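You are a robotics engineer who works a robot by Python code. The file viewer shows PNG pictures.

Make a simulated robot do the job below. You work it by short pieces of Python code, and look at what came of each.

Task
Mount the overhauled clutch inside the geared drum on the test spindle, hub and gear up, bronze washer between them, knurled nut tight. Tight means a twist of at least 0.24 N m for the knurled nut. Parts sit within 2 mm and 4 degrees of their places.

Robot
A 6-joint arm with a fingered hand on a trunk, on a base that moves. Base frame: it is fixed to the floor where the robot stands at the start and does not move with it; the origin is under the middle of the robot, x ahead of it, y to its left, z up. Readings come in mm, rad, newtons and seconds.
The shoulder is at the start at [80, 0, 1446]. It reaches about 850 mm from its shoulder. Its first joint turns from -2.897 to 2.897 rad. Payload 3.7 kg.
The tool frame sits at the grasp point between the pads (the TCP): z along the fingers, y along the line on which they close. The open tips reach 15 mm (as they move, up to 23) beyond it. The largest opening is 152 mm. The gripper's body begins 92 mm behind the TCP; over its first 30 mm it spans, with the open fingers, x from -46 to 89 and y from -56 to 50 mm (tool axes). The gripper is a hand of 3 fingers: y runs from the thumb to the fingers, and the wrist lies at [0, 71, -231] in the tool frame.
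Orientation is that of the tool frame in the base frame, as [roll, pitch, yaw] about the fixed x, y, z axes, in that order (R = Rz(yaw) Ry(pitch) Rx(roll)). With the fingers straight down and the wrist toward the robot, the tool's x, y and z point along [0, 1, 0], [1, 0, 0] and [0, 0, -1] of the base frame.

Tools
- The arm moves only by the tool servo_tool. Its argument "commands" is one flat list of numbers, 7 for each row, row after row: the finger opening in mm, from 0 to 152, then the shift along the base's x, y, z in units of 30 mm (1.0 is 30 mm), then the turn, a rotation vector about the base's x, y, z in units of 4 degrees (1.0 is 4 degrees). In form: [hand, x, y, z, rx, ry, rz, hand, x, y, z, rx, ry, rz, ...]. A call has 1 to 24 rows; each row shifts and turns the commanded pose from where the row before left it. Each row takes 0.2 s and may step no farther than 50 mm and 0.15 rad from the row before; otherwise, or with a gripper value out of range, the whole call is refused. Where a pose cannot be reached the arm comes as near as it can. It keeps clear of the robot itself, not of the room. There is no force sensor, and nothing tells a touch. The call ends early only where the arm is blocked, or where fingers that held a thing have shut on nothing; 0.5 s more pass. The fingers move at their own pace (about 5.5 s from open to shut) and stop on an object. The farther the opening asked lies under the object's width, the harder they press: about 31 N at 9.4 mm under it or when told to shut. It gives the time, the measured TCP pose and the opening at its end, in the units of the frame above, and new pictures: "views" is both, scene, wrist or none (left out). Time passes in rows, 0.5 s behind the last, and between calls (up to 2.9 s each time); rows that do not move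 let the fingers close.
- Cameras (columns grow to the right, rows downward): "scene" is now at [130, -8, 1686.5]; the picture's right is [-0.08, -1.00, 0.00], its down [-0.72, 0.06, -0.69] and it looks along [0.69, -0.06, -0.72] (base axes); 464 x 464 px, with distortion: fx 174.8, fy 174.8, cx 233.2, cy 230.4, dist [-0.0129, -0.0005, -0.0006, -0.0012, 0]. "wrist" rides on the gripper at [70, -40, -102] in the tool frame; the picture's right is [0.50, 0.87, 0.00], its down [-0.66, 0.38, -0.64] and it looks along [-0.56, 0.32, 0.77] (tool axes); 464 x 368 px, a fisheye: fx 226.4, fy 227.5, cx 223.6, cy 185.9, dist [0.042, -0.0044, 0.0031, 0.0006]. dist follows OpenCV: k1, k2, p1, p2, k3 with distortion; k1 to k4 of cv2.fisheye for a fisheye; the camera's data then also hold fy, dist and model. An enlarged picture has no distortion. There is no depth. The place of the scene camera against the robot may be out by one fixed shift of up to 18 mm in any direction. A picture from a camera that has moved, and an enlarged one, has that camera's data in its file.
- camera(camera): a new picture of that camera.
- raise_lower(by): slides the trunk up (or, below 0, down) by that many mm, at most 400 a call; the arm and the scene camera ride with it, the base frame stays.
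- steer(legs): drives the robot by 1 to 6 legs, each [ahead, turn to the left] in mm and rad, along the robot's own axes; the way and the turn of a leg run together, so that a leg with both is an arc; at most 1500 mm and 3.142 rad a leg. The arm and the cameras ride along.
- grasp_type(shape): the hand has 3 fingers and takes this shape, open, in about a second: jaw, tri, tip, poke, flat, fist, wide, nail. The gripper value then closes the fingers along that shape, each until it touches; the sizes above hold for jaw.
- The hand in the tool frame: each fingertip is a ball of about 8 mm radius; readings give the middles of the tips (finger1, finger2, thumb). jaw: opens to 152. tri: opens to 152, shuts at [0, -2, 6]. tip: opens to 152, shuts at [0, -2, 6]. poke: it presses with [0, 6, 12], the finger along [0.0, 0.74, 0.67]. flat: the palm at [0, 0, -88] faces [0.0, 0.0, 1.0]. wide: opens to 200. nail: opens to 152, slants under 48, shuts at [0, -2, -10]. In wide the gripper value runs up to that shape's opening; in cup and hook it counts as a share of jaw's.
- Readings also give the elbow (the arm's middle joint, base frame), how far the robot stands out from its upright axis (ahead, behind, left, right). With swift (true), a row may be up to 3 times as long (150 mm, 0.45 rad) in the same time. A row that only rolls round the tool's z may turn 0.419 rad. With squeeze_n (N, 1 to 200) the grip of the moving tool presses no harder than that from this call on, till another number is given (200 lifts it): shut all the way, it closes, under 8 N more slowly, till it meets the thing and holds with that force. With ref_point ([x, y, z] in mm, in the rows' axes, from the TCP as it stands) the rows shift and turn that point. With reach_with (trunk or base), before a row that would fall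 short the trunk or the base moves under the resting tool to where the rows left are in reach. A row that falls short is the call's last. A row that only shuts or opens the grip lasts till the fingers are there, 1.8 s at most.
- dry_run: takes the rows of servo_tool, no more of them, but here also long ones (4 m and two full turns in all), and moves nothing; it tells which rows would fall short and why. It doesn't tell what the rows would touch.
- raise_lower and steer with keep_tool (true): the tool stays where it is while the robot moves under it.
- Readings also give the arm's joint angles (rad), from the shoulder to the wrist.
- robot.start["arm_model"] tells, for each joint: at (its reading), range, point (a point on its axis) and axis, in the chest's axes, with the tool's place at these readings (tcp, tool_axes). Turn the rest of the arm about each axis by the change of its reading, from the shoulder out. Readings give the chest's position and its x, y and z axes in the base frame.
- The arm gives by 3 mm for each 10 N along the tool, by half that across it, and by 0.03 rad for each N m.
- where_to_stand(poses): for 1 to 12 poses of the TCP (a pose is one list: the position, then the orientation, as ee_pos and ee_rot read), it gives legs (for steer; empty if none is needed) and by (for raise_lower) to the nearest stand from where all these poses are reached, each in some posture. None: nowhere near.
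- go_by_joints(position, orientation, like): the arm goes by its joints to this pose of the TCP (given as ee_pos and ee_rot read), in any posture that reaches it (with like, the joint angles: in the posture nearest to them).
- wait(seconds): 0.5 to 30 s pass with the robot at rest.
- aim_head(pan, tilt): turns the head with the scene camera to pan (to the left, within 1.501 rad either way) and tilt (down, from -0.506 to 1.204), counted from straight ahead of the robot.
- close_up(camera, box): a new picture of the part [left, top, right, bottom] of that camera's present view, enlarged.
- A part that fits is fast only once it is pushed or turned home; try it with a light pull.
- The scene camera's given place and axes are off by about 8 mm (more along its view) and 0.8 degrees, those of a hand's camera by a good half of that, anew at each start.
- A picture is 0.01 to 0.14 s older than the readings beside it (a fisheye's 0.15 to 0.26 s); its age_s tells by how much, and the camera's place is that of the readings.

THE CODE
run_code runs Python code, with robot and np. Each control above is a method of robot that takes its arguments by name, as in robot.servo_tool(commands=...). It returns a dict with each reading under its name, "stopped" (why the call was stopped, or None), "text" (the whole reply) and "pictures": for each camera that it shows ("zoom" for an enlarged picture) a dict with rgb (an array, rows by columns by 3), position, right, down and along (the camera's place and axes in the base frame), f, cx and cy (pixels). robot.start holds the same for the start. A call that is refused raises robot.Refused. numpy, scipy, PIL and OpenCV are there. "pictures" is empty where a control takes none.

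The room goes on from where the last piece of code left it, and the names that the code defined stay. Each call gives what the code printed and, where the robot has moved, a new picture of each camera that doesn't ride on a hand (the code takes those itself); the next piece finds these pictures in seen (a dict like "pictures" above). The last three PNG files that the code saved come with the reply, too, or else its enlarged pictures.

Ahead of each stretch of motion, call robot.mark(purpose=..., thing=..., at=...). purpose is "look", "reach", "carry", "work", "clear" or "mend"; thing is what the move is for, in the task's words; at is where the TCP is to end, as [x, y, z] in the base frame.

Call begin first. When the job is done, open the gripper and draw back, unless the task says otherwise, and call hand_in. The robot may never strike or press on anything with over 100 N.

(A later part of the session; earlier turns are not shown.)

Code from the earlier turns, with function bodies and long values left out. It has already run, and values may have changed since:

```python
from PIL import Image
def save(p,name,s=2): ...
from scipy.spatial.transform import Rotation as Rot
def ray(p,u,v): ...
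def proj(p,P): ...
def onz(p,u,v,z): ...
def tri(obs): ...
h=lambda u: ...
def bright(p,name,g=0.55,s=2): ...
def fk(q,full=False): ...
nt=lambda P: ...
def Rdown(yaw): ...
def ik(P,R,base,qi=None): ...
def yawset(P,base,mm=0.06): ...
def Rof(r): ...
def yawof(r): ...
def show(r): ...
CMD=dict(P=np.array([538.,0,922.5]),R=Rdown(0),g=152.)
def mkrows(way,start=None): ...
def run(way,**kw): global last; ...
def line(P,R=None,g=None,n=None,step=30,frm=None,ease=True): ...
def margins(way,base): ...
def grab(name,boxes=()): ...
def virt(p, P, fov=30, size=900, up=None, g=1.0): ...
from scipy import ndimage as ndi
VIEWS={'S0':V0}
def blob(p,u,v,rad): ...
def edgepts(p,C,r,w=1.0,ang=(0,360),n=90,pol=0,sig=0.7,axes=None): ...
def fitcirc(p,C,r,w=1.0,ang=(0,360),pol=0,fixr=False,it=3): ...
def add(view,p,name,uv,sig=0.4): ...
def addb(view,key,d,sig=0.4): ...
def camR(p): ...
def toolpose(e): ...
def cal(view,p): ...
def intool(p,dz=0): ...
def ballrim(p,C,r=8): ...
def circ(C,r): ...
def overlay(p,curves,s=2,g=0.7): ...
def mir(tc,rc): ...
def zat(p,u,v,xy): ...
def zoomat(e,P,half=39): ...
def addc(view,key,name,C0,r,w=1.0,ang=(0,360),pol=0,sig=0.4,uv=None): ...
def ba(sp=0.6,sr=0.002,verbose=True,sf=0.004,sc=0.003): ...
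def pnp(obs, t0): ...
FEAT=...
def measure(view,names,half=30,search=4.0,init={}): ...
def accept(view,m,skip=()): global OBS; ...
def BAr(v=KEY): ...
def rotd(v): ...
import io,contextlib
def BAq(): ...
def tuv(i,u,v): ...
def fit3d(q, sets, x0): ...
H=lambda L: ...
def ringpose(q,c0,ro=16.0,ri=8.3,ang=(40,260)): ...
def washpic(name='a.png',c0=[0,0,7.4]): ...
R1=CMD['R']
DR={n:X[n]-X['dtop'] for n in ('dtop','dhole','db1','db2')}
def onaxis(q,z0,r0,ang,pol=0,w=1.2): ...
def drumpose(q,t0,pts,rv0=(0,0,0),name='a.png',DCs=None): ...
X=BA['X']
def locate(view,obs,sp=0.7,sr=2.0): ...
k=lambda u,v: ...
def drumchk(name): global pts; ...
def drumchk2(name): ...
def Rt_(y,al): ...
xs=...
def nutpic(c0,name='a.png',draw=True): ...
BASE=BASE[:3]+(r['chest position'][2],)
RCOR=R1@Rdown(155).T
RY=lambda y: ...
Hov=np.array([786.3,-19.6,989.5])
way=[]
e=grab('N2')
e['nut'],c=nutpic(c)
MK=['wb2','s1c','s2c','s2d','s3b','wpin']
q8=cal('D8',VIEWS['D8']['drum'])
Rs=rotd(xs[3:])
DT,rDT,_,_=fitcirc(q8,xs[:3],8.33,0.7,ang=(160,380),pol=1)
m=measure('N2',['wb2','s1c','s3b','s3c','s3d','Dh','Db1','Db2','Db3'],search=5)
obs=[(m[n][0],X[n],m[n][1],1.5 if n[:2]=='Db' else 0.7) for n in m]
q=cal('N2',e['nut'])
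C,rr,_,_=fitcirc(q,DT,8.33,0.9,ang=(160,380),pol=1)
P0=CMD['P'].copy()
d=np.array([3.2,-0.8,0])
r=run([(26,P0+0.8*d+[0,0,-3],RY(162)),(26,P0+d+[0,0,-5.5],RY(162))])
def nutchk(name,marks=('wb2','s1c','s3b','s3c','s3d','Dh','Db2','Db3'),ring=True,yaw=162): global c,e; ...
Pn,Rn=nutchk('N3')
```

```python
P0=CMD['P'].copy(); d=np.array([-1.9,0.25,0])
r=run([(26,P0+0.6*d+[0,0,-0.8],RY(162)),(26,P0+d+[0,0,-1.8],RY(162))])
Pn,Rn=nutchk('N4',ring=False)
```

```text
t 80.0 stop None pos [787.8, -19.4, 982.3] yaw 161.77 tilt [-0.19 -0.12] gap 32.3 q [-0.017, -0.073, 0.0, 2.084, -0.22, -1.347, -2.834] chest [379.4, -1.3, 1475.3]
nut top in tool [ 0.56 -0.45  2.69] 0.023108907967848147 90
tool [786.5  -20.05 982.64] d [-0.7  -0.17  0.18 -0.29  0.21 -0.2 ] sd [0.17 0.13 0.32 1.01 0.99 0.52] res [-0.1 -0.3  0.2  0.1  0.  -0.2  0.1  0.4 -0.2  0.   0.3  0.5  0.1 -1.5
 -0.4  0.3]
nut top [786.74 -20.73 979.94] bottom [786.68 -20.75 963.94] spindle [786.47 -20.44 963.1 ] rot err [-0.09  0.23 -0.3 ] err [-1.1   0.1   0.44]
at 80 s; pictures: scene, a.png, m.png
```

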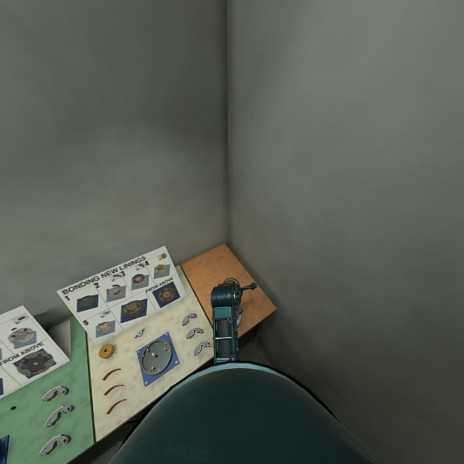

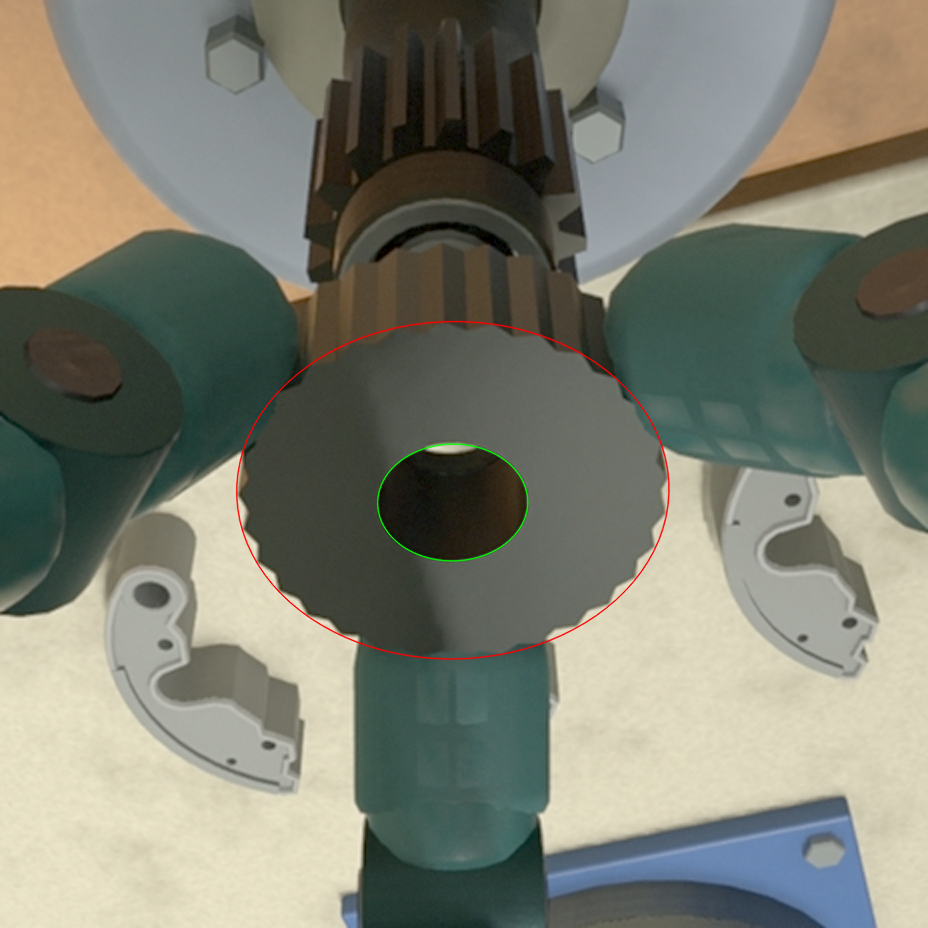

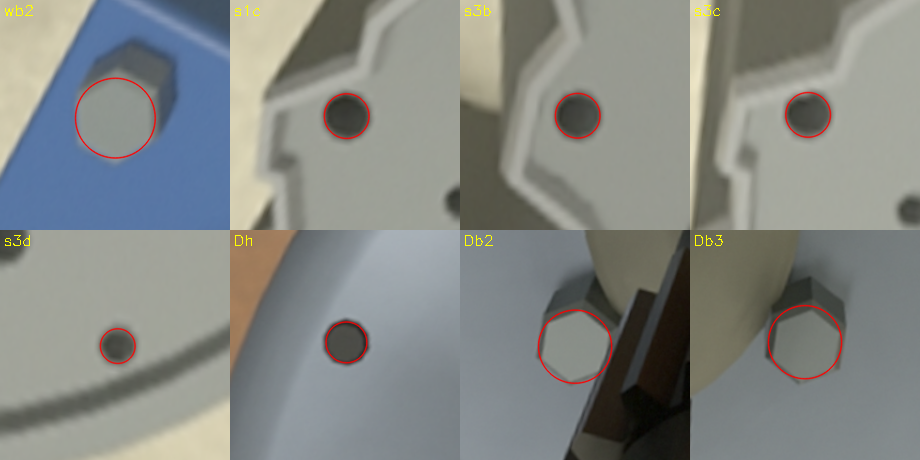

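```python
P0=CMD['P'].copy(); d=np.array([-0.15,0.15,0])
r=run([(26,P0+d+[0,0,-z],RY(162)) for z in (2,4,6)])
Pn,Rn=nutchk('N5',ring=False); print(r['fingertips'])
```

```text
t 81.1 stop None pos [785.9, -19.2, 976.2] yaw 161.65 tilt [-0.2  -0.12] gap 32.4 q [-0.017, -0.08, 0.0, 2.066, -0.222, -1.325, -2.827] chest [379.3, -1.3, 1475.2]
nut top in tool [ 0.42 -0.37  2.78] 0.02018760770016792 90
tool [786.08 -19.91 976.51] d [ 0.14 -0.29 -0.03  0.03  0.52  1.23] sd [0.17 0.12 0.33 1.02 0.99 0.53] res [-0.6 -0.5  0.1  0.5  0.4 -0.3  0.5  0.5  0.2  0.2  0.3  0.4  0.2 -1.5
 -2.  -0.3]
nut top [786.29 -20.42 973.72] bottom [786.24 -20.44 957.72] spindle [786.47 -20.44 963.1 ] rot err [-0.07  0.19 -0.3 ] err [-1.37  0.09  0.31]
[[21.2, 11.7, 6.3], [-19.9, 11.1, 5.1], [-0.7, -23.9, 6.4]]
at 81 s; pictures: scene, a.png, m.png
```

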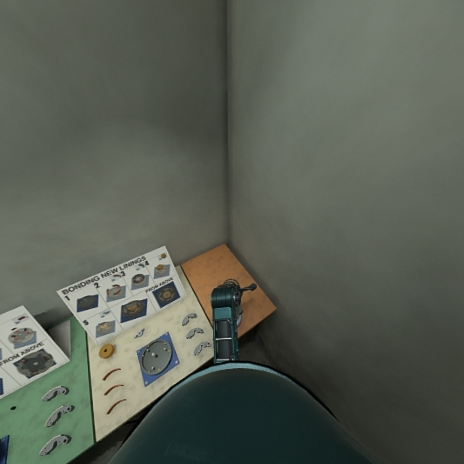

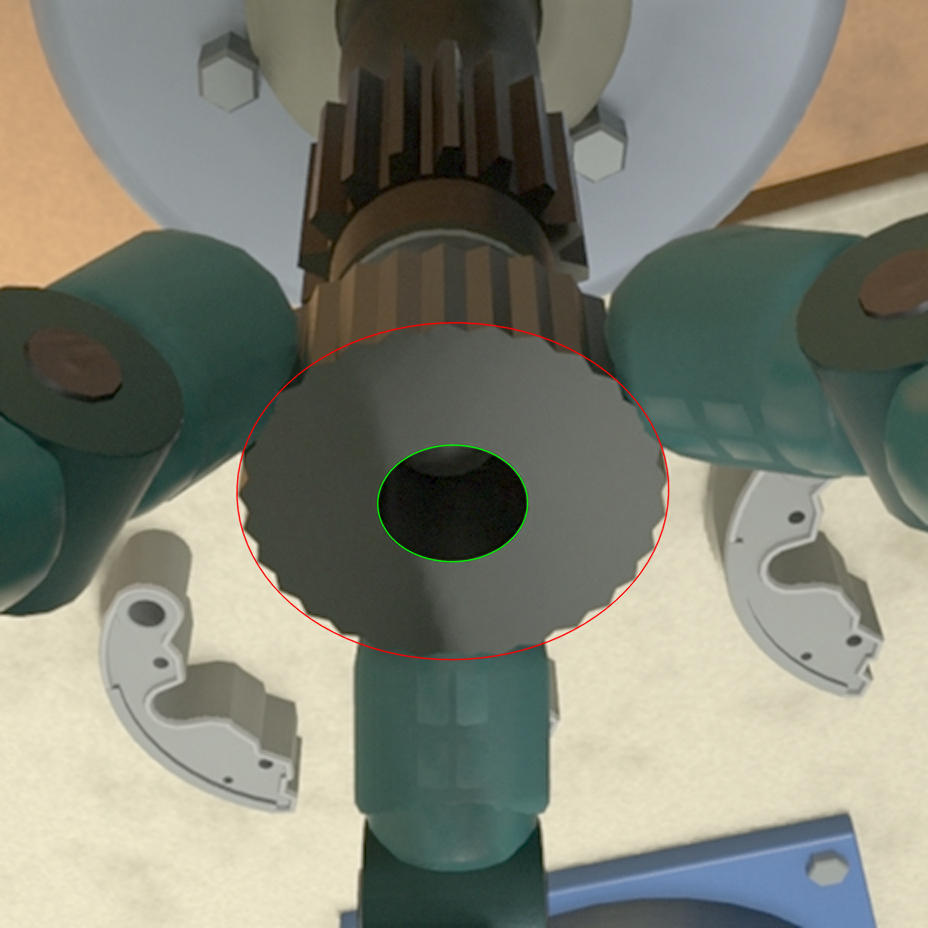

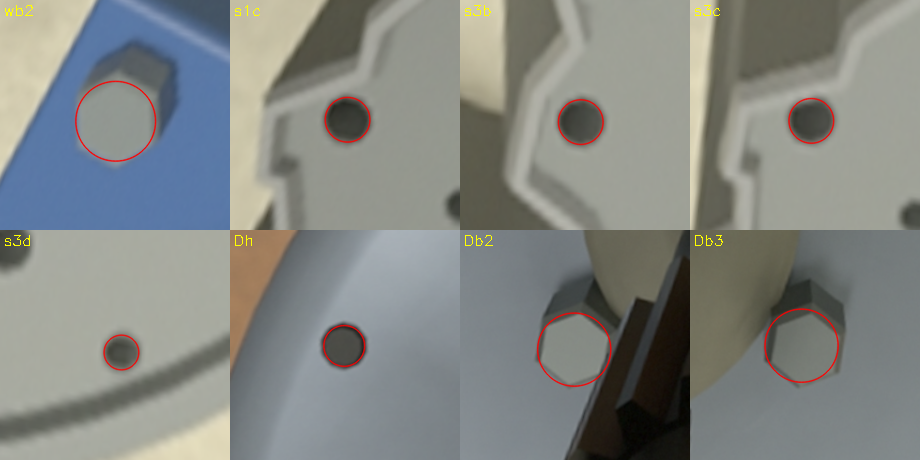

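```python
P0=CMD['P'].copy(); d=np.array([0.2,0,0])
r=run([(26,P0+d+[0,0,-z],RY(162)) for z in (2,4)])
Pn,Rn=nutchk('N6',ring=False); print(r['fingertips'])
```

```text
t 82.0 stop None pos [787.2, -19.1, 972.6] yaw 161.77 tilt [-0.05 -0.04] gap 33.1 q [-0.017, -0.082, 0.0, 2.053, -0.222, -1.307, -2.824] chest [378.3, -0.6, 1475.8]
nut top in tool [ 0.54 -0.46  2.28] 0.026936268141313224 90
tool [786.63 -19.93 972.43] d [-0.29 -0.61 -0.25 -0.89  0.51 -0.62] sd [0.17 0.13 0.33 1.02 0.98 0.53] res [-0.5 -0.3  0.   0.1  0.8  0.3 -0.2 -0.2  0.2  0.3  0.4  0.8  0.4 -0.9
 -1.9 -1.3]
nut top [786.89 -20.58 970.14] bottom [786.87 -20.6  954.14] spindle [786.47 -20.44 963.1 ] rot err [-0.05  0.08 -0.29] err [-1.02  0.07  0.23]
[[21.2, 11.7, 6.3], [-19.9, 11.1, 5.1], [-0.7, -23.9, 6.4]]
at 82 s; pictures: scene, a.png, m.png
```

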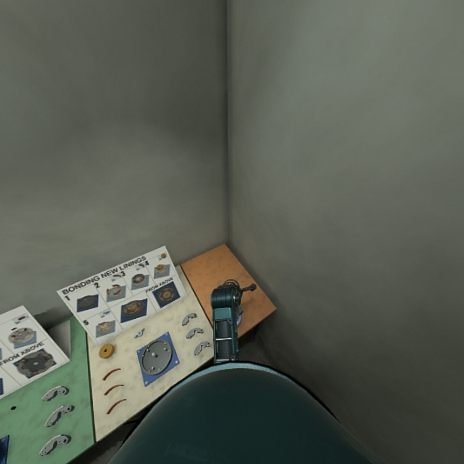

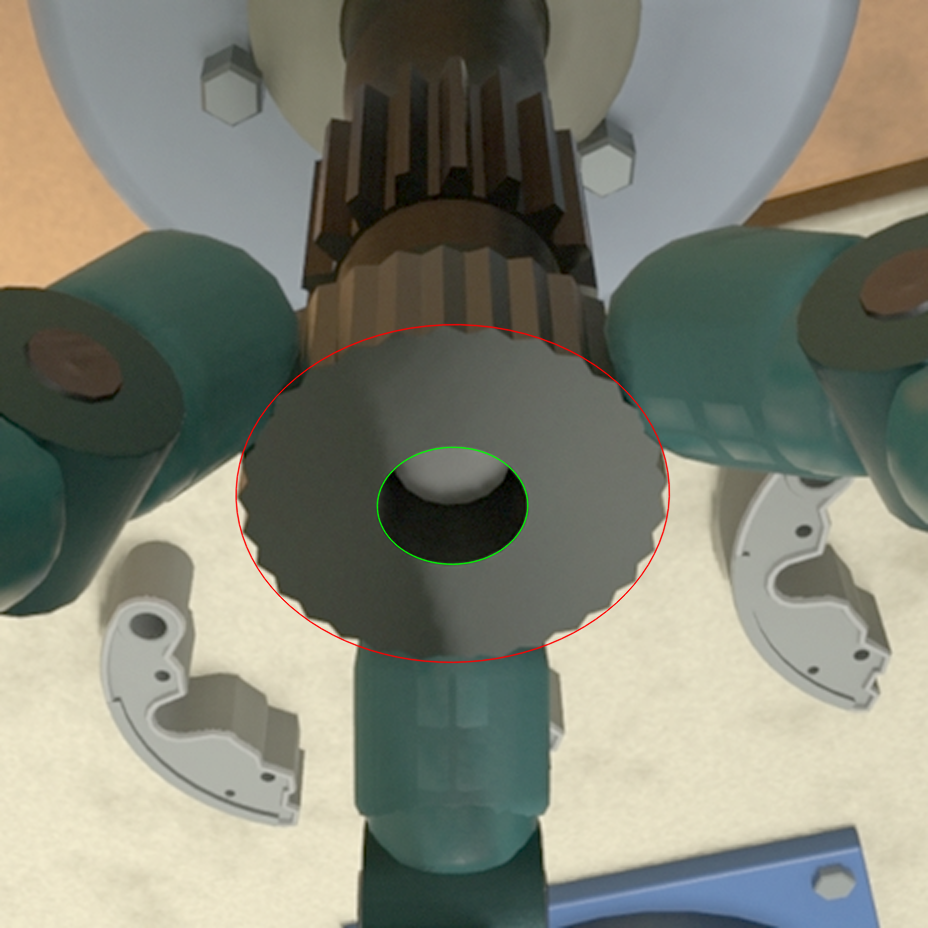

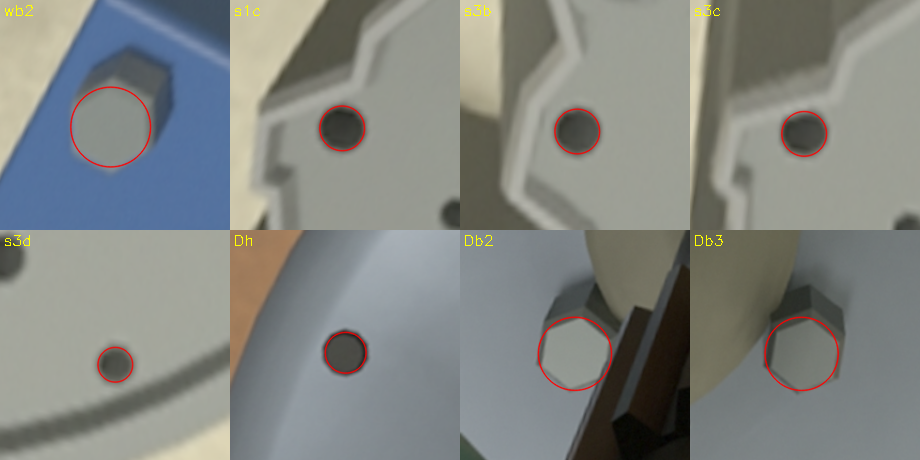

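```python
P0=CMD['P'].copy(); d=np.array([-0.2,0,0])
r=run([(26,P0+d+[0,0,-z],RY(162)) for z in (2,3.5)])
Pn,Rn=nutchk('N7',ring=False); print(r['fingertips'])
```

```text
t 82.9 stop None pos [786.8, -19.0, 971.1] yaw 161.65 tilt [ 0.09 -0.03] gap 32.8 q [-0.017, -0.082, 0.0, 2.049, -0.223, -1.302, -2.822] chest [377.6, -0.3, 1475.8]
nut top in tool [ 0.5  -0.43  1.53] 0.02426699059356574 90
tool [786.66 -20.03 971.65] d [-0.12 -0.37 -0.05 -1.71  0.36  0.96] sd [0.17 0.13 0.33 1.05 0.98 0.54] res [-0.3 -0.5  0.1  0.   0.4  0.1 -0.  -0.1  0.3  0.4  0.5  1.   0.2 -1.
 -3.1 -1.1]
nut top [786.92 -20.65 970.12] bottom [786.93 -20.67 954.12] spindle [786.47 -20.44 963.1 ] rot err [-0.07 -0.05 -0.31] err [-0.79 -0.03  2.95]
[[20.1, 12.0, 6.3], [-19.9, 11.1, 5.1], [-0.7, -23.9, 6.4]]
at 83 s; pictures: scene, a.png, m.png
```

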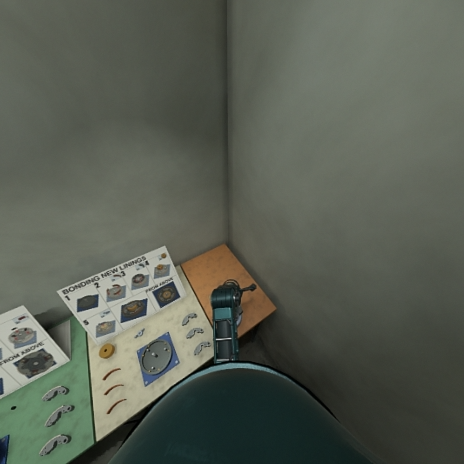

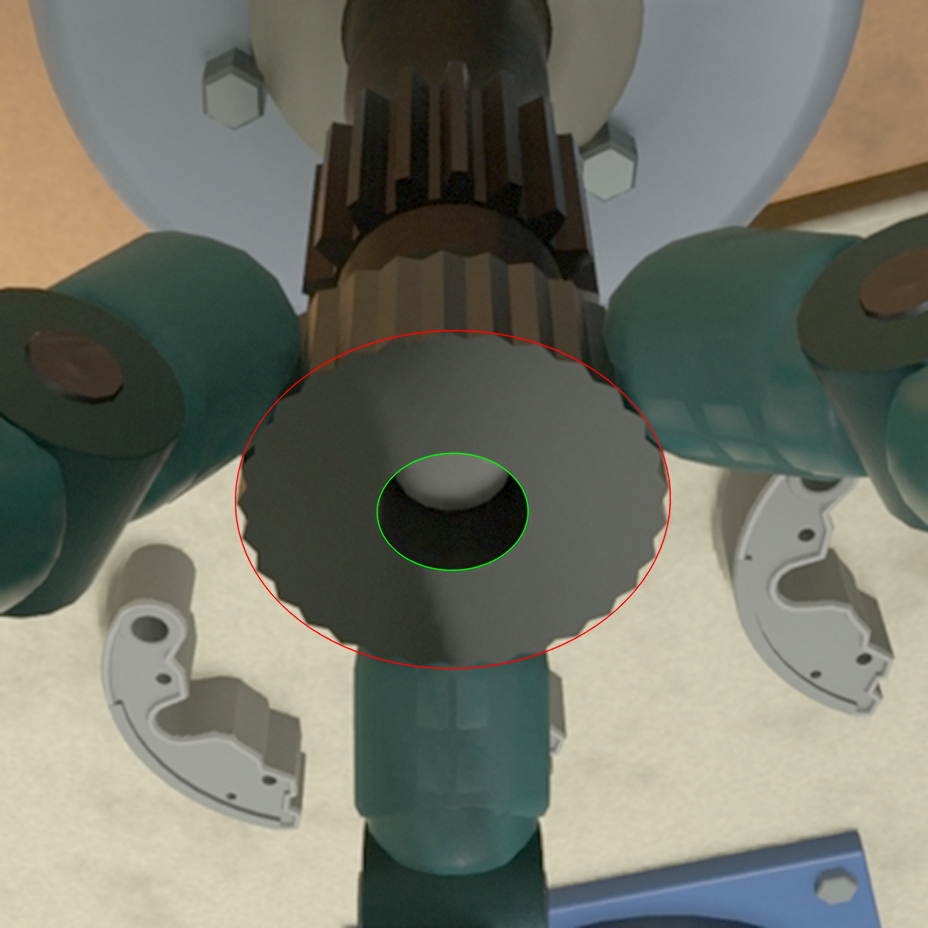

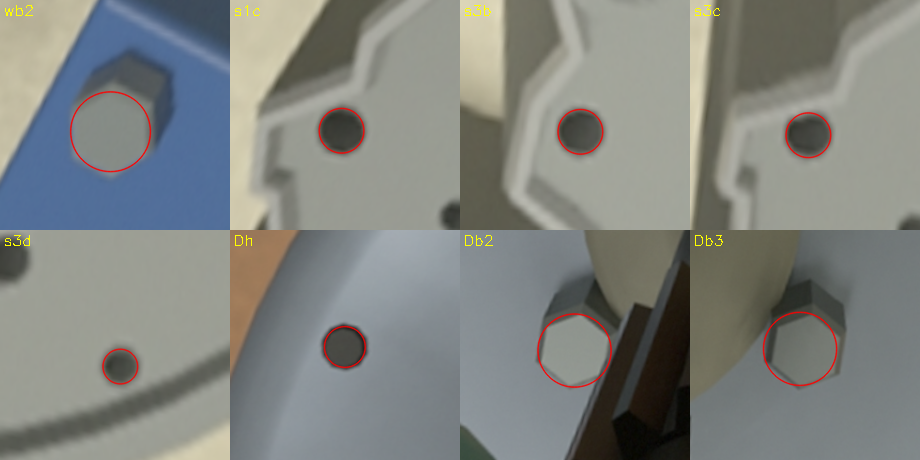

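```python
XY=CMD['P'][:2]+[-0.2,0.1]; zc=CMD['P'][2]+1.2
def turn(y0,y1,z0,z1,g,n):
    out=[]
    for i in range(1,n+1):
        s=i/n; s=0.6*s+0.4*(3*s*s-2*s**3); out.append((g,np.r_[XY,z0+(z1-z0)*s],RY(y0+(y1-y0)*s)))
    return out
way=turn(162,90,zc,zc-0.35,26,11); print(margins(way,BASE)); d=robot.dry_run(commands=mkrows(way)); print(d['text'])
assert 'every row is in reach' in d['text']
def depth(z,c,d0):
    q=intool(z); best=[]
    for dd in np.arange(d0-2.5,d0+1.01,0.5):
        try:
            C,rr,rs,n=fitcirc(q,c+[0,0,dd],5.0,0.5,ang=(115,185),pol=-1,fixr=True,it=1)
            E=edgepts(q,c+[0,0,dd],5.0,0.5,ang=(115,185),pol=-1,n=30); off=np.median(np.hypot(*(E[:,:2]-c[:2]).T))-5.0
            uv=proj(q,E); g=ndi.gaussian_gradient_magnitude(np.asarray(z['rgb']).mean(2),1.0); best.append((ndi.map_coordinates(g,[uv[:,1],uv[:,0]],order=1).sum(),dd-off/0.8))
        except Exception as ex: pass
    return max(best)[1]
print('depth',depth(VIEWS['N6']['nut'],np.array([0.54,-0.46,2.28]),7),depth(e['nut'],c,7))
robot.mark(purpose='work',thing='knurled nut',at=[786.5,-20.4,964])
r=run(way); print(r['fingertips'])
z,c=nutpic(c); print('depth',depth(z,c,7))
```

```text
[0.27 0.38 0.5  0.53 0.46 0.38 0.31 0.23 0.16 0.1  0.06]
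every row is in reach
fingertips at the last pose, as now bent (base frame): [[767.0, -8.0, 963.0], [807.0, -9.0, 964.0], [786.0, -44.0, 963.0]]
depth 8.342587908283807 8.34899545640662
t 85.6 stop None pos [787.2, -19.3, 970.9] yaw 89.79 tilt [-0.29  0.03] gap 32.8 q [-0.157, 0.124, 0.0, 1.806, -0.75, -1.948, -1.698] chest [378.0, -0.2, 1475.8]
[[20.1, 12.0, 6.3], [-19.9, 11.9, 4.8], [-0.7, -23.9, 6.4]]
nut top in tool [ 0.59 -0.59  1.38] 0.021332233752979324 90
depth 6.2605766347874106
at 86 s; pictures: scene, a.png
```

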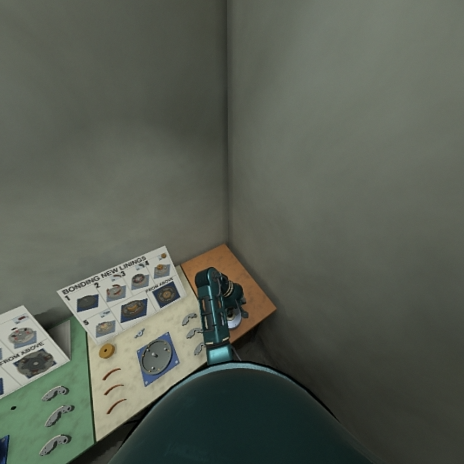

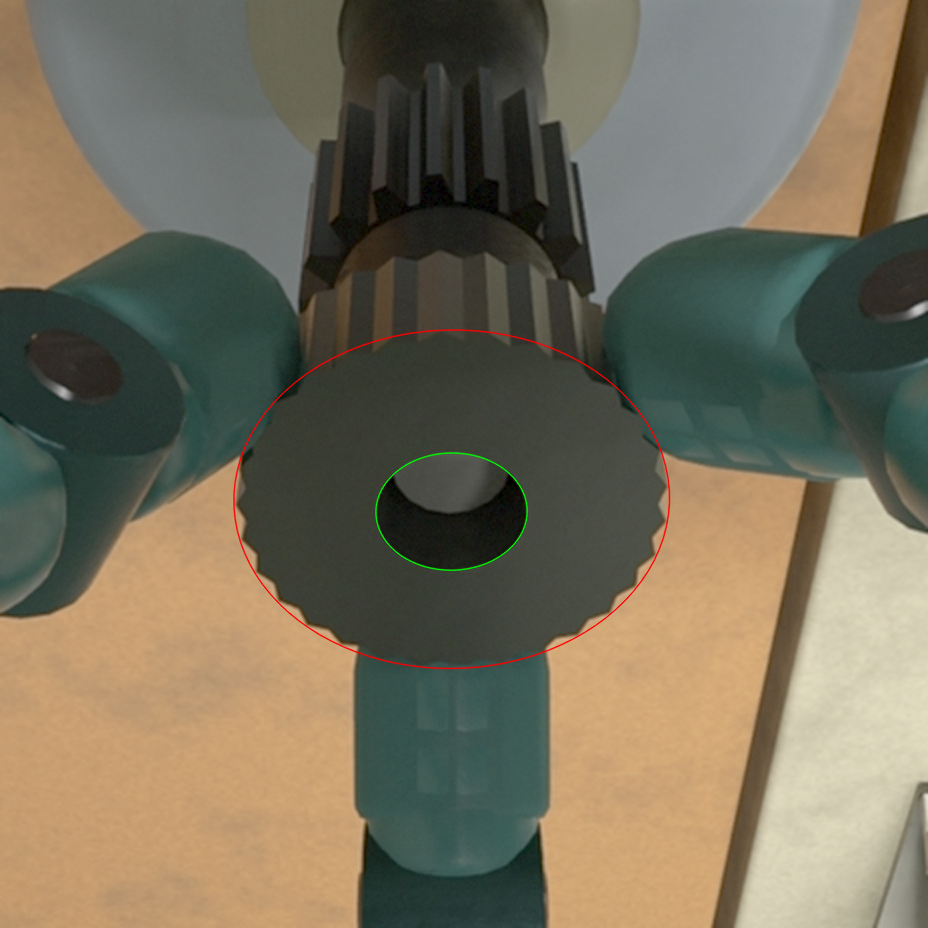

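```python
def nutpic(c0,name='a.png',draw=True,quiet=False):
    z=robot.close_up(camera='wrist',box=[183,135,273,225])['pictures']['zoom']; q=intool(z); c=np.array(c0,float); o=q['position']
    for i in range(4):
        c,rr,rs,n=fitcirc(q,c,6.27,2.0 if i==0 else 0.5,pol=1,ang=(40,260)); c=o+(c-o)*6.27/rr
    a=-(o-c)*[1,1,0]; a/=np.linalg.norm(a); ds=np.arange(-1.0,9,0.05); b=np.cross(a,[0,0,1])
    im=ndi.gaussian_filter(np.asarray(z['rgb']).astype(float).mean(2),0.8); pr=0
    for t in np.radians(np.arange(-25,26,5)):
        uv=proj(q,c+5.0*(np.cos(t)*a+np.sin(t)*b)+ds[:,None]*[0,0,1.]); pr=pr+ndi.map_coordinates(im,[uv[:,1],uv[:,0]],order=1)
    dep=ds[np.argmax(np.gradient(ndi.gaussian_filter1d(pr,2)))]
    if not quiet: print('nut top in tool',c,'res %.3f'%rs,'tip depth %.2f'%dep)
    if draw: Image.fromarray(overlay(q,[circ(c,18),circ(c,6.27),circ(c+[0,0,dep],5)],g=0.6,s=1.5)).save(name)
    return z,c,dep
z,c,dep=nutpic(c)
XY=np.array([787.5,-20.3]); YA,YB=165,89
def roll(y0,y1,P,g,n):
    out=[]
    for i in range(1,n+1):
        s=i/n; s=0.5*s+0.5*(3*s*s-2*s**3); out.append((g,P,RY(y0+(y1-y0)*s)))
    return out
def strokeway(y0,zg,g=26,y1=YB,n=7):
    P0=CMD['P'].copy(); P=np.r_[XY,zg]
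    return [(46,P0,RY(y0))]+roll(y0,YA-5,P0,46,5)+[(46,P,RY(YA)),(g,P,RY(YA))]+roll(YA,y1,P,g,n)
zg=963.1+dep+2.5-0.3; way=strokeway(90,zg); print(zg,margins(way,BASE).min())
d=robot.dry_run(commands=mkrows(way)); print(d['text'])
r=run(way); print(r['fingertips'])
z,c,dep=nutpic([0.3,-0.3,2.5])
```

```text
nut top in tool [ 0.4  -0.49  1.62] res 0.019 tip depth 6.30
971.6 0.043141578601409325
every row is in reach
fingertips at the last pose, as now bent (base frame): [[767.0, -8.0, 965.0], [807.0, -8.0, 966.0], [786.0, -44.0, 965.0]]
t 91.1 stop None pos [787.6, -20.5, 969.9] yaw 88.65 tilt [-0.35 -0.14] gap 31.4 q [-0.159, 0.124, 0.0, 1.805, -0.756, -1.96, -1.681] chest [379.6, -0.8, 1476.4]
[[20.9, 12.1, 6.4], [-19.9, 11.9, 4.8], [-0.3, -22.7, 6.5]]
nut top in tool [ 0.43 -0.25  1.  ] res 0.019 tip depth 5.90
at 91 s; pictures: scene, a.png
```

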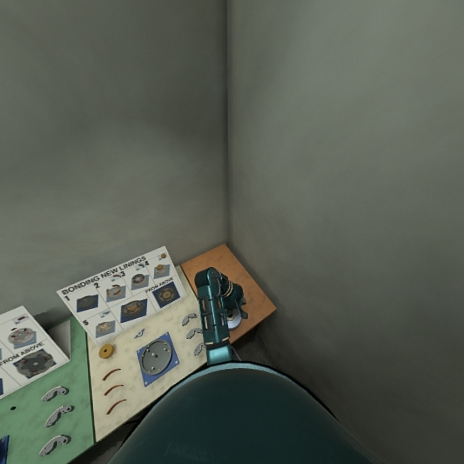

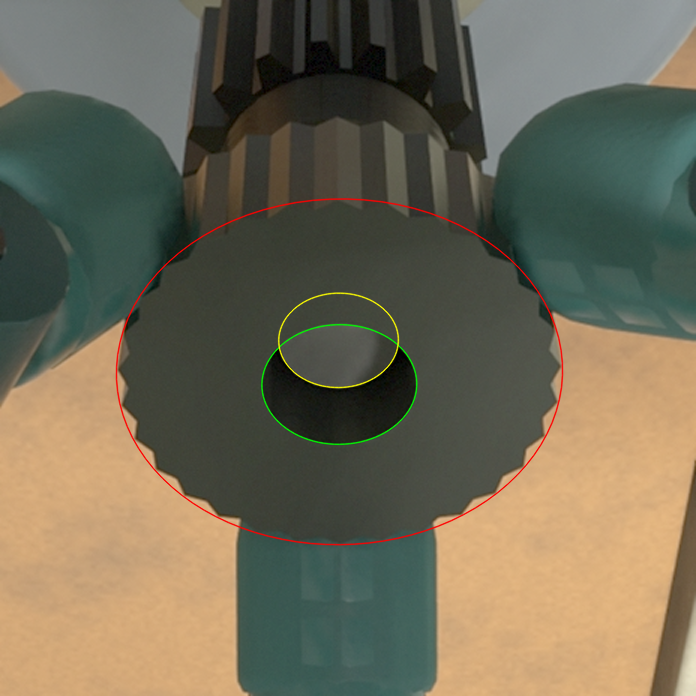

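```python
HIST=[dep]
def rundown(nmax,stop):
    global z,c,dep,r
    for i in range(nmax):
        zg=963.1+dep+2.9
        r=run(strokeway(YB,zg))
        z,c,d2=nutpic([0.4,-0.3,1.7]); adv=dep-d2; dep=d2; HIST.append(dep)
        if r['stopped'] or not(0.2<adv<0.6) or abs(yawof(r)-88.7)>0.5 or dep<stop or not(-0.5<c[2]<4): print('pause',adv); break
rundown(8,0.3)
```

```text
t 96.3 stop None pos [786.4, -20.7, 972.0] yaw 88.71 tilt [-0.23 -0.03] gap 32.0 q [-0.157, 0.126, 0.0, 1.806, -0.752, -1.96, -1.684] chest [377.9, 1.7, 1476.8]
nut top in tool [ 0.53 -0.37  1.89] res 0.018 tip depth 5.55
t 101.8 stop None pos [786.4, -20.7, 971.5] yaw 89.05 tilt [-0.64 -0.42] gap 32.8 q [-0.159, 0.129, 0.0, 1.799, -0.756, -1.958, -1.688] chest [377.9, 1.5, 1476.9]
nut top in tool [ 0.21 -0.15  2.05] res 0.018 tip depth 5.15
t 107.0 stop None pos [787.1, -19.9, 970.4] yaw 88.71 tilt [-0.13 -0.55] gap 31.5 q [-0.161, 0.124, 0.0, 1.805, -0.759, -1.957, -1.682] chest [379.1, 0.4, 1476.2]
nut top in tool [0.53 0.22 2.31] res 0.018 tip depth 4.80
t 112.2 stop None pos [786.9, -20.4, 969.3] yaw 88.88 tilt [-0.34 -0.03] gap 33.3 q [-0.157, 0.124, 0.0, 1.805, -0.752, -1.955, -1.682] chest [379.2, 0.2, 1476.2]
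nut top in tool [0.07 0.21 1.98] res 0.018 tip depth 4.45
t 118.1 stop None pos [787.0, -20.7, 970.1] yaw 88.94 tilt [-0.52 -0.14] gap 33.7 q [-0.159, 0.127, 0.0, 1.798, -0.752, -1.957, -1.682] chest [379.1, 0.2, 1476.3]
nut top in tool [ 0.06 -0.78  2.21] res 0.020 tip depth 4.05
t 123.7 stop None pos [787.2, -20.4, 970.3] yaw 88.93 tilt [-0.4  -0.03] gap 33.7 q [-0.157, 0.126, 0.0, 1.799, -0.75, -1.955, -1.684] chest [378.8, 0.1, 1476.2]
nut top in tool [ 0.33 -0.15  2.1 ] res 0.018 tip depth 3.70
t 129.0 stop None pos [787.2, -20.5, 970.6] yaw 88.71 tilt [-0.58 -0.14] gap 33.7 q [-0.157, 0.127, 0.0, 1.798, -0.754, -1.958, -1.682] chest [379.2, 0.1, 1476.2]
nut top in tool [0.07 0.01 2.94] res 0.022 tip depth 3.35
t 134.2 stop None pos [787.7, -20.4, 970.1] yaw 88.82 tilt [-0.46 -0.14] gap 33.2 q [-0.157, 0.127, 0.0, 1.796, -0.752, -1.955, -1.681] chest [379.1, 0.1, 1476.3]
nut top in tool [ 0.56 -0.08  2.87] res 0.017 tip depth 3.00
at 134 s; pictures: scene, a.png
```

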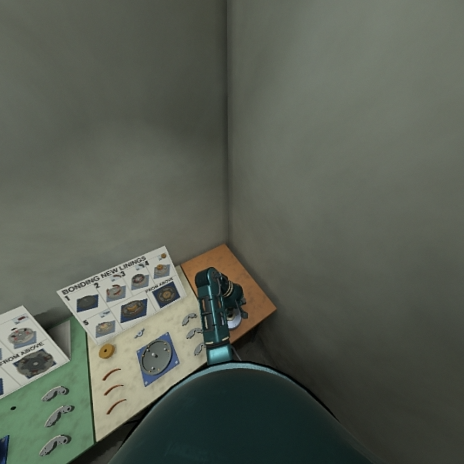

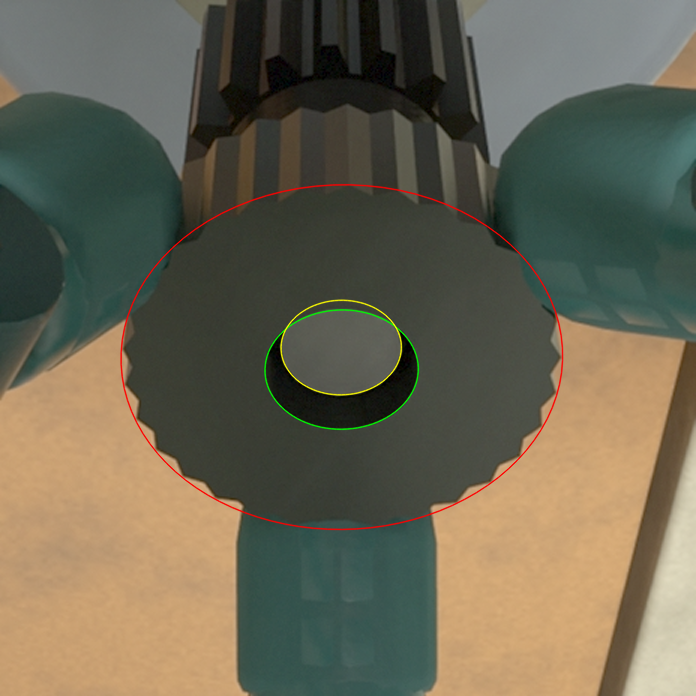

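```python
rundown(8,0.3)
```

```text
t 139.4 stop None pos [787.3, -20.2, 969.8] yaw 88.65 tilt [-0.34 -0.03] gap 32.7 q [-0.157, 0.126, 0.0, 1.798, -0.75, -1.955, -1.676] chest [379.1, -0.1, 1476.2]
nut top in tool [ 0.25 -0.36  2.83] res 0.022 tip depth 2.65
t 144.5 stop None pos [787.1, -20.5, 968.0] yaw 88.71 tilt [-0.46 -0.25] gap 30.4 q [-0.159, 0.124, 0.0, 1.799, -0.754, -1.955, -1.677] chest [380.4, -1.7, 1475.2]
nut top in tool [0.43 0.35 2.67] res 0.018 tip depth 2.25
t 149.9 stop None pos [786.9, -21.0, 967.7] yaw 88.71 tilt [-0.29 -0.31] gap 31.8 q [-0.157, 0.124, 0.0, 1.796, -0.754, -1.951, -1.676] chest [377.6, -0.2, 1476.3]
nut top in tool [0.45 0.79 2.72] res 0.019 tip depth 1.90
t 155.2 stop None pos [787.3, -20.3, 967.8] yaw 88.94 tilt [-0.46 -0.2 ] gap 33.4 q [-0.159, 0.124, 0.0, 1.792, -0.752, -1.95, -1.677] chest [378.3, 1.1, 1476.8]
nut top in tool [ 0.09 -0.18  2.26] res 0.016 tip depth 1.50
t 160.5 stop None pos [787.1, -20.6, 968.1] yaw 88.71 tilt [-0.46 -0.08] gap 31.4 q [-0.157, 0.126, 0.0, 1.792, -0.75, -1.951, -1.676] chest [378.4, -1.1, 1476.7]
nut top in tool [0.02 0.01 2.89] res 0.022 tip depth 1.15
t 166.0 stop None pos [786.6, -20.0, 968.2] yaw 88.94 tilt [-0.23 -0.14] gap 31.8 q [-0.157, 0.122, 0.0, 1.796, -0.749, -1.95, -1.674] chest [379.5, -1.0, 1476.1]
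nut top in tool [-0.34 -0.11  2.4 ] res 0.016 tip depth 0.80
t 171.3 stop None pos [787.5, -20.4, 966.3] yaw 88.71 tilt [-0.35 -0.31] gap 31.9 q [-0.159, 0.122, 0.0, 1.792, -0.754, -1.948, -1.67] chest [380.0, -1.1, 1476.1]
nut top in tool [0.49 0.04 2.25] res 0.016 tip depth 0.40
t 176.6 stop None pos [787.2, -20.1, 966.0] yaw 88.59 tilt [-0.4  -0.02] gap 32.3 q [-0.157, 0.124, 0.0, 1.791, -0.749, -1.95, -1.67] chest [378.2, -0.6, 1476.4]
nut top in tool [ 0.53 -0.27  2.15] res 0.015 tip depth 0.05
pause 0.3500000000000003
at 177 s; pictures: scene, a.png
```

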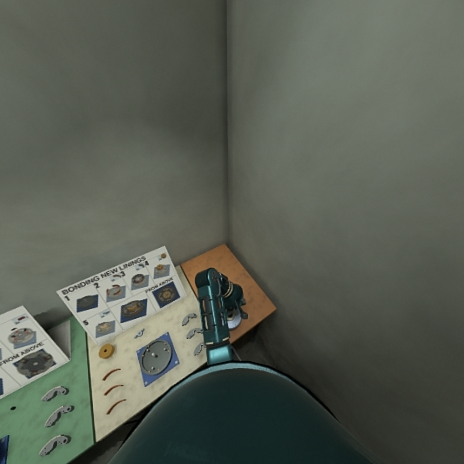

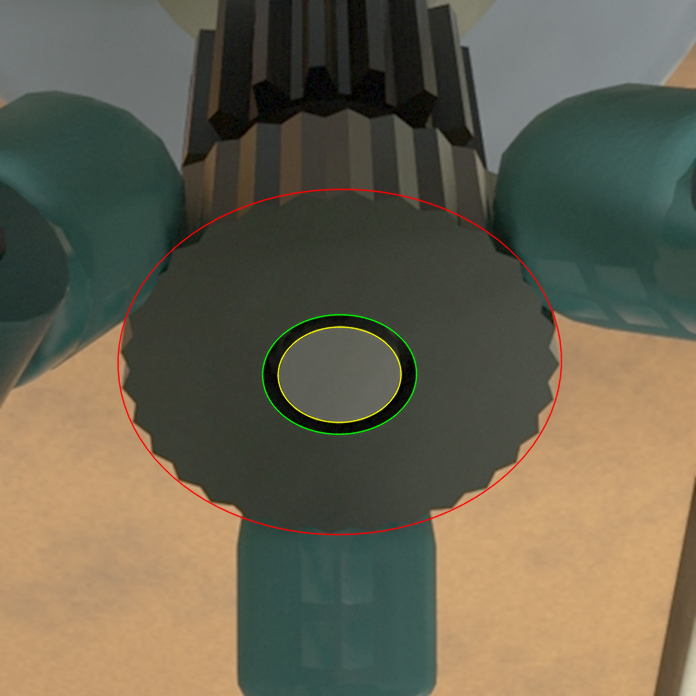

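```python
def nutpic(c0,name='a.png',draw=True,quiet=False):
    z=robot.close_up(camera='wrist',box=[183,135,273,225])['pictures']['zoom']; q=intool(z); c=np.array(c0,float); o=q['position']
    # the bright tip first, then the hole around it
    t=c+[0,0,dep]
    for i in range(4):
        t,rr,rs,n=fitcirc(q,t,4.97,2.0 if i==0 else 0.5,pol=-1,fixr=(i==0)); t=o+(t-o)*4.97/rr
    c=t-[0,0,dep-0.2]
    c,rr,rs2,n=fitcirc(q,c,6.27,0.7,pol=1,ang=(-150,90))
    d2=t[2]-zat(q,*proj(q,c)[0],t)[2]; c=t-[0,0,d2]
    if not quiet: print('nut top in tool',c,'res %.3f %.3f r %.2f'%(rs,rs2,rr),'tip depth %.2f'%d2)
    if draw: Image.fromarray(overlay(q,[circ(c,18),circ(c,6.27),circ(t,5)],g=0.6,s=1.5)).save(name)
    return z,c,d2
z,c,dep=nutpic(c)
rundown(4,-1.2)
```

```text
nut top in tool [ 0.75 -0.39  1.84] res 0.024 0.015 r 6.25 tip depth 0.06
t 181.8 stop None pos [785.7, -21.0, 965.7] yaw 88.53 tilt [-0.06 -0.26] gap 32.3 q [-0.161, 0.12, 0.0, 1.791, -0.75, -1.946, -1.665] chest [379.0, -1.0, 1476.6]
nut top in tool [ 0.43 -0.37  2.14] res 0.025 0.024 r 6.23 tip depth -0.28
t 187.7 stop None pos [786.1, -20.4, 966.1] yaw 88.99 tilt [-0.34  0.04] gap 30.7 q [-0.157, 0.122, 0.0, 1.791, -0.747, -1.943, -1.674] chest [379.0, -0.9, 1476.6]
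nut top in tool [0.64 0.13 2.38] res 0.025 0.031 r 6.24 tip depth -0.53
t 192.9 stop None pos [786.3, -19.6, 964.8] yaw 89.22 tilt [-0.17 -0.03] gap 33.0 q [-0.159, 0.119, 0.0, 1.791, -0.745, -1.937, -1.672] chest [378.2, 0.1, 1475.8]
nut top in tool [-0.15 -1.18  1.45] res 0.024 0.034 r 6.26 tip depth -0.52
pause -0.006987053960102685
at 193 s; pictures: scene, a.png
```

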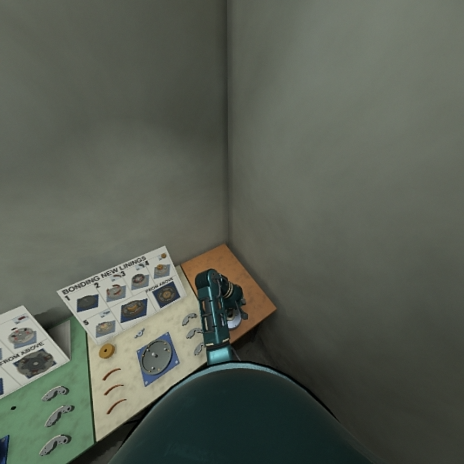

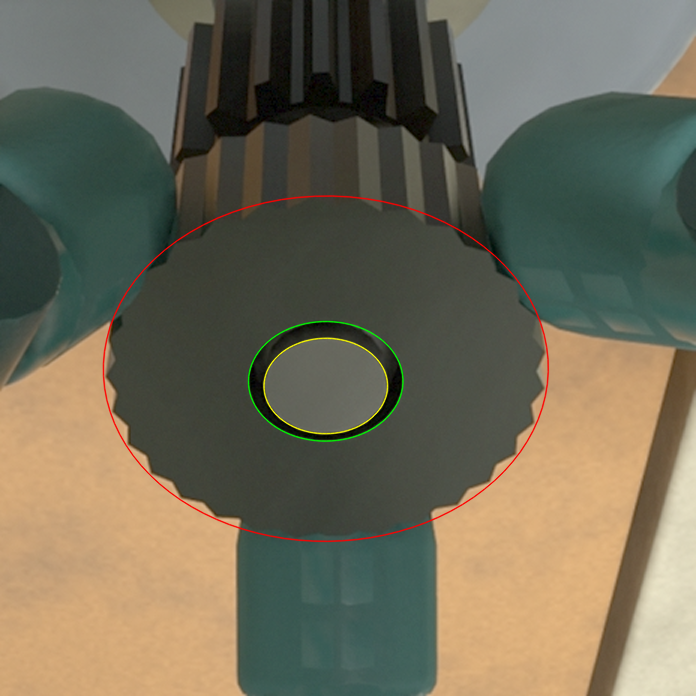

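```python
P0=CMD['P'].copy(); P=np.r_[XY,963.1+dep+2.4]
way=[(46,P0,RY(YB))]+roll(YB,157,P0,46,5)+[(46,P,RY(162)),(46,P,RY(162)),(20,P,RY(162)),(20,P,RY(162))]
r=run(way[:1]); r=run(way[1:],squeeze_n=20); print(r['fingertips'])
def teeth(q,C):
    th=np.radians(np.arange(0,360,0.5)); im=np.asarray(q['rgb']).astype(float); a0=np.arctan2(*(q['position']-C)[[1,0]])
    rel=np.degrees((th-a0+np.pi)%(2*np.pi)-np.pi); w=((np.abs(rel)>95)&(np.abs(rel)<143))
    def samp(rr):
        uv=proj(q,C+rr*np.stack([np.cos(th),np.sin(th),0*th],1)); return np.stack([ndi.map_coordinates(im[...,k],[uv[:,1],uv[:,0]],order=1) for k in range(3)],1)
    ref=samp(16.3); s=sum(np.linalg.norm(samp(rr)-ref,axis=1) for rr in np.arange(16.9,18.4,0.1)); s=s-ndi.uniform_filter1d(s,24,mode='wrap')
    F=(-s*w*np.exp(30j*th)).sum(); return np.degrees(np.angle(F))/30%12,abs(F)/np.abs(s*w).sum()
def tightchk(name,yaw,marks=('wb2','s1c','s3b','s2c','s2d','s3d','wpin')):
    global z,c,dep,e
    e=grab(name); VIEWS[name]=e; z,c,dep=nutpic(c,name=name+'.png'); e['nut']=z
    m=measure(name,list(marks),search=5); tipobs=(z,X['top'],proj(intool(z),c+[0,0,dep])[0],0.5)
    b=io.StringIO()
    with contextlib.redirect_stdout(b): locate(name,[(m[n][0],X[n],m[n][1],0.7) for n in m]+[tipobs])
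    good=[n for n in m if np.linalg.norm(proj(cal(name,m[n][0]),X[n])[0]-m[n][1])<1.5]; print(good)
    Pn,Rn=locate(name,[(m[n][0],X[n],m[n][1],0.7) for n in good]+[tipobs])
    print('rot err',np.degrees(Rot.from_matrix(Rn@Rdown(yaw).T).as_rotvec()),'teeth phase',teeth(cal(name,z),Pn+Rn@c))
tightchk('T0',162)
r=run(roll(162,153,P,20,3)); print(r['fingertips'])
tightchk('T1',153)
```

```text
t 194.3 stop None pos [786.4, -19.7, 964.7] yaw 88.76 tilt [-0.17 -0.03] gap 46.4 q [-0.159, 0.12, 0.0, 1.789, -0.745, -1.944, -1.663] chest [378.5, 0.0, 1475.8]
t 197.1 stop None pos [787.5, -18.8, 964.1] yaw 161.83 tilt [ 0.16 -0.17] gap 33.2 q [-0.017, -0.091, 0.0, 2.028, -0.223, -1.272, -2.819] chest [378.5, -0.1, 1475.7]
[[20.1, 12.0, 4.5], [-18.9, 11.2, 5.4], [0.8, -23.2, 5.6]]
nut top in tool [ 0.89 -0.57  0.42] res 0.023 0.023 r 6.26 tip depth -0.56
['wb2', 's1c', 's3b', 's3d', 'wpin']
tool [786.37 -20.11 963.83] d [-0.33 -0.47 -0.5   0.53 -0.62 -0.04] sd [0.08 0.22 0.28 0.49 0.75 0.57] res [-0.5 -0.4  0.1  0.8  0.1  0.3 -0.5 -0.2  0.9 -0.3  0.1 -0.2]
rot err [-0.07 -0.13 -0.21] teeth phase (np.float64(0.9878722051156777), np.float64(0.8028059830296569))
t 198.4 stop None pos [787.8, -18.9, 964.4] yaw 153.29 tilt [-0.07 -0.09] gap 33.2 q [-0.054, -0.077, 0.0, 2.016, -0.335, -1.323, -2.648] chest [379.4, -0.5, 1475.8]
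[[20.1, 12.0, 4.5], [-18.9, 11.2, 5.4], [0.8, -23.2, 5.6]]
nut top in tool [ 0.99 -0.2   0.51] res 0.021 0.027 r 6.26 tip depth -0.56
['wb2', 's1c', 's3b', 's2c', 's2d', 'wpin']
tool [786.8  -20.19 963.93] d [-0.51  0.15 -0.25  0.81 -0.04 -0.86] sd [0.06 0.24 0.3  0.5  0.8  0.62] res [ 0.2  0.  -0.5  0.1  0.1 -0.3  0.2  0.3  0.   0.2 -0.1 -0.2  0.1 -0.1]
rot err [-0.05  0.04  0.24] teeth phase (np.float64(8.018968301058031), np.float64(0.7626988336008416))
at 198 s; pictures: scene, T0.png, T1.png, m.png
```

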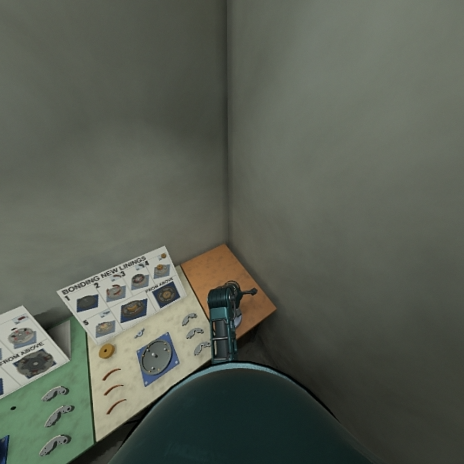

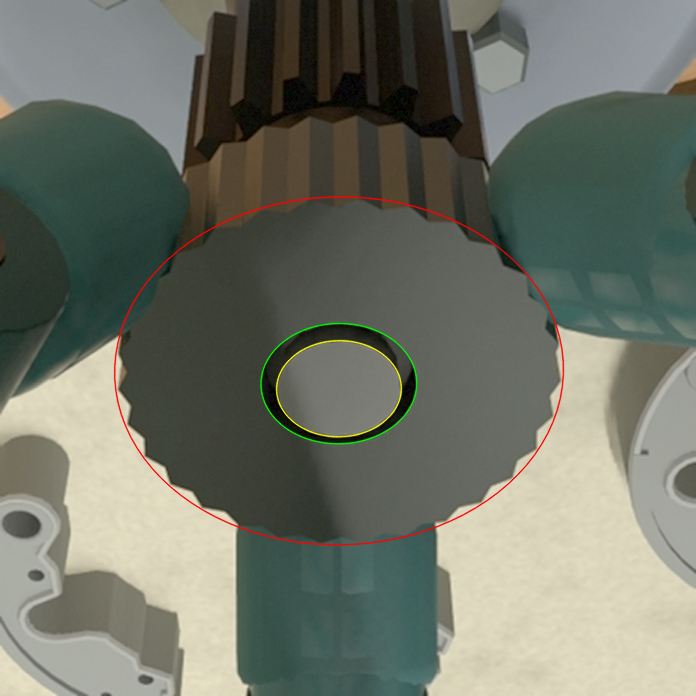

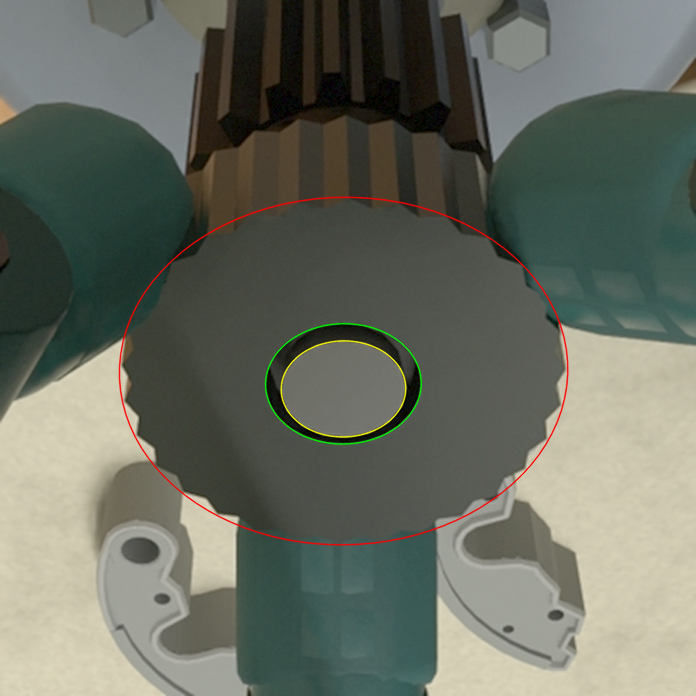

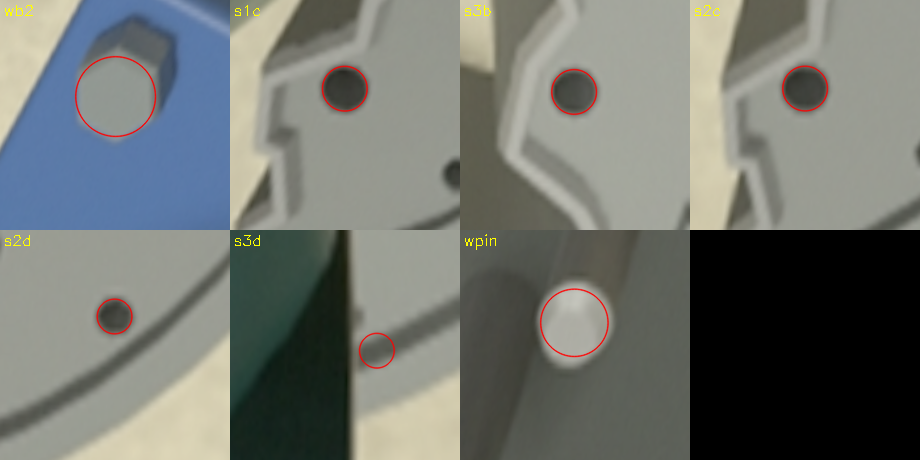

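```python
r=run(roll(153,144,P,20,3)); print(r['fingertips'])
tightchk('T2',144,marks=('wb2','wb','s1c','s3b','s2b','s2c','s2d','wpin'))
```

```text
t 199.5 stop None pos [788.0, -19.1, 964.4] yaw 144.41 tilt [-0.22 -0.05] gap 33.4 q [-0.086, -0.058, 0.0, 1.995, -0.438, -1.389, -2.482] chest [379.1, -0.4, 1475.9]
[[20.1, 12.0, 4.5], [-18.9, 11.2, 5.4], [-0.6, -22.0, 5.6]]
nut top in tool [ 0.82 -0.04  0.64] res 0.019 0.027 r 6.26 tip depth -0.60
['s2b', 's2c', 's2d', 'wpin']
tool [786.85 -20.66 964.25] d [-1.   -0.87 -0.5   0.54  0.2   2.49] sd [0.07 0.4  0.48 0.65 1.29 0.98] res [-0.1  0.1 -0.3  0.1  0.   0.1  0.6 -0.3  0.  -0.2]
rot err [0.01 0.12 0.52] teeth phase (np.float64(0.8599336457070825), np.float64(0.7754661008124052))
at 199 s; pictures: scene, T2.png, m.png
```

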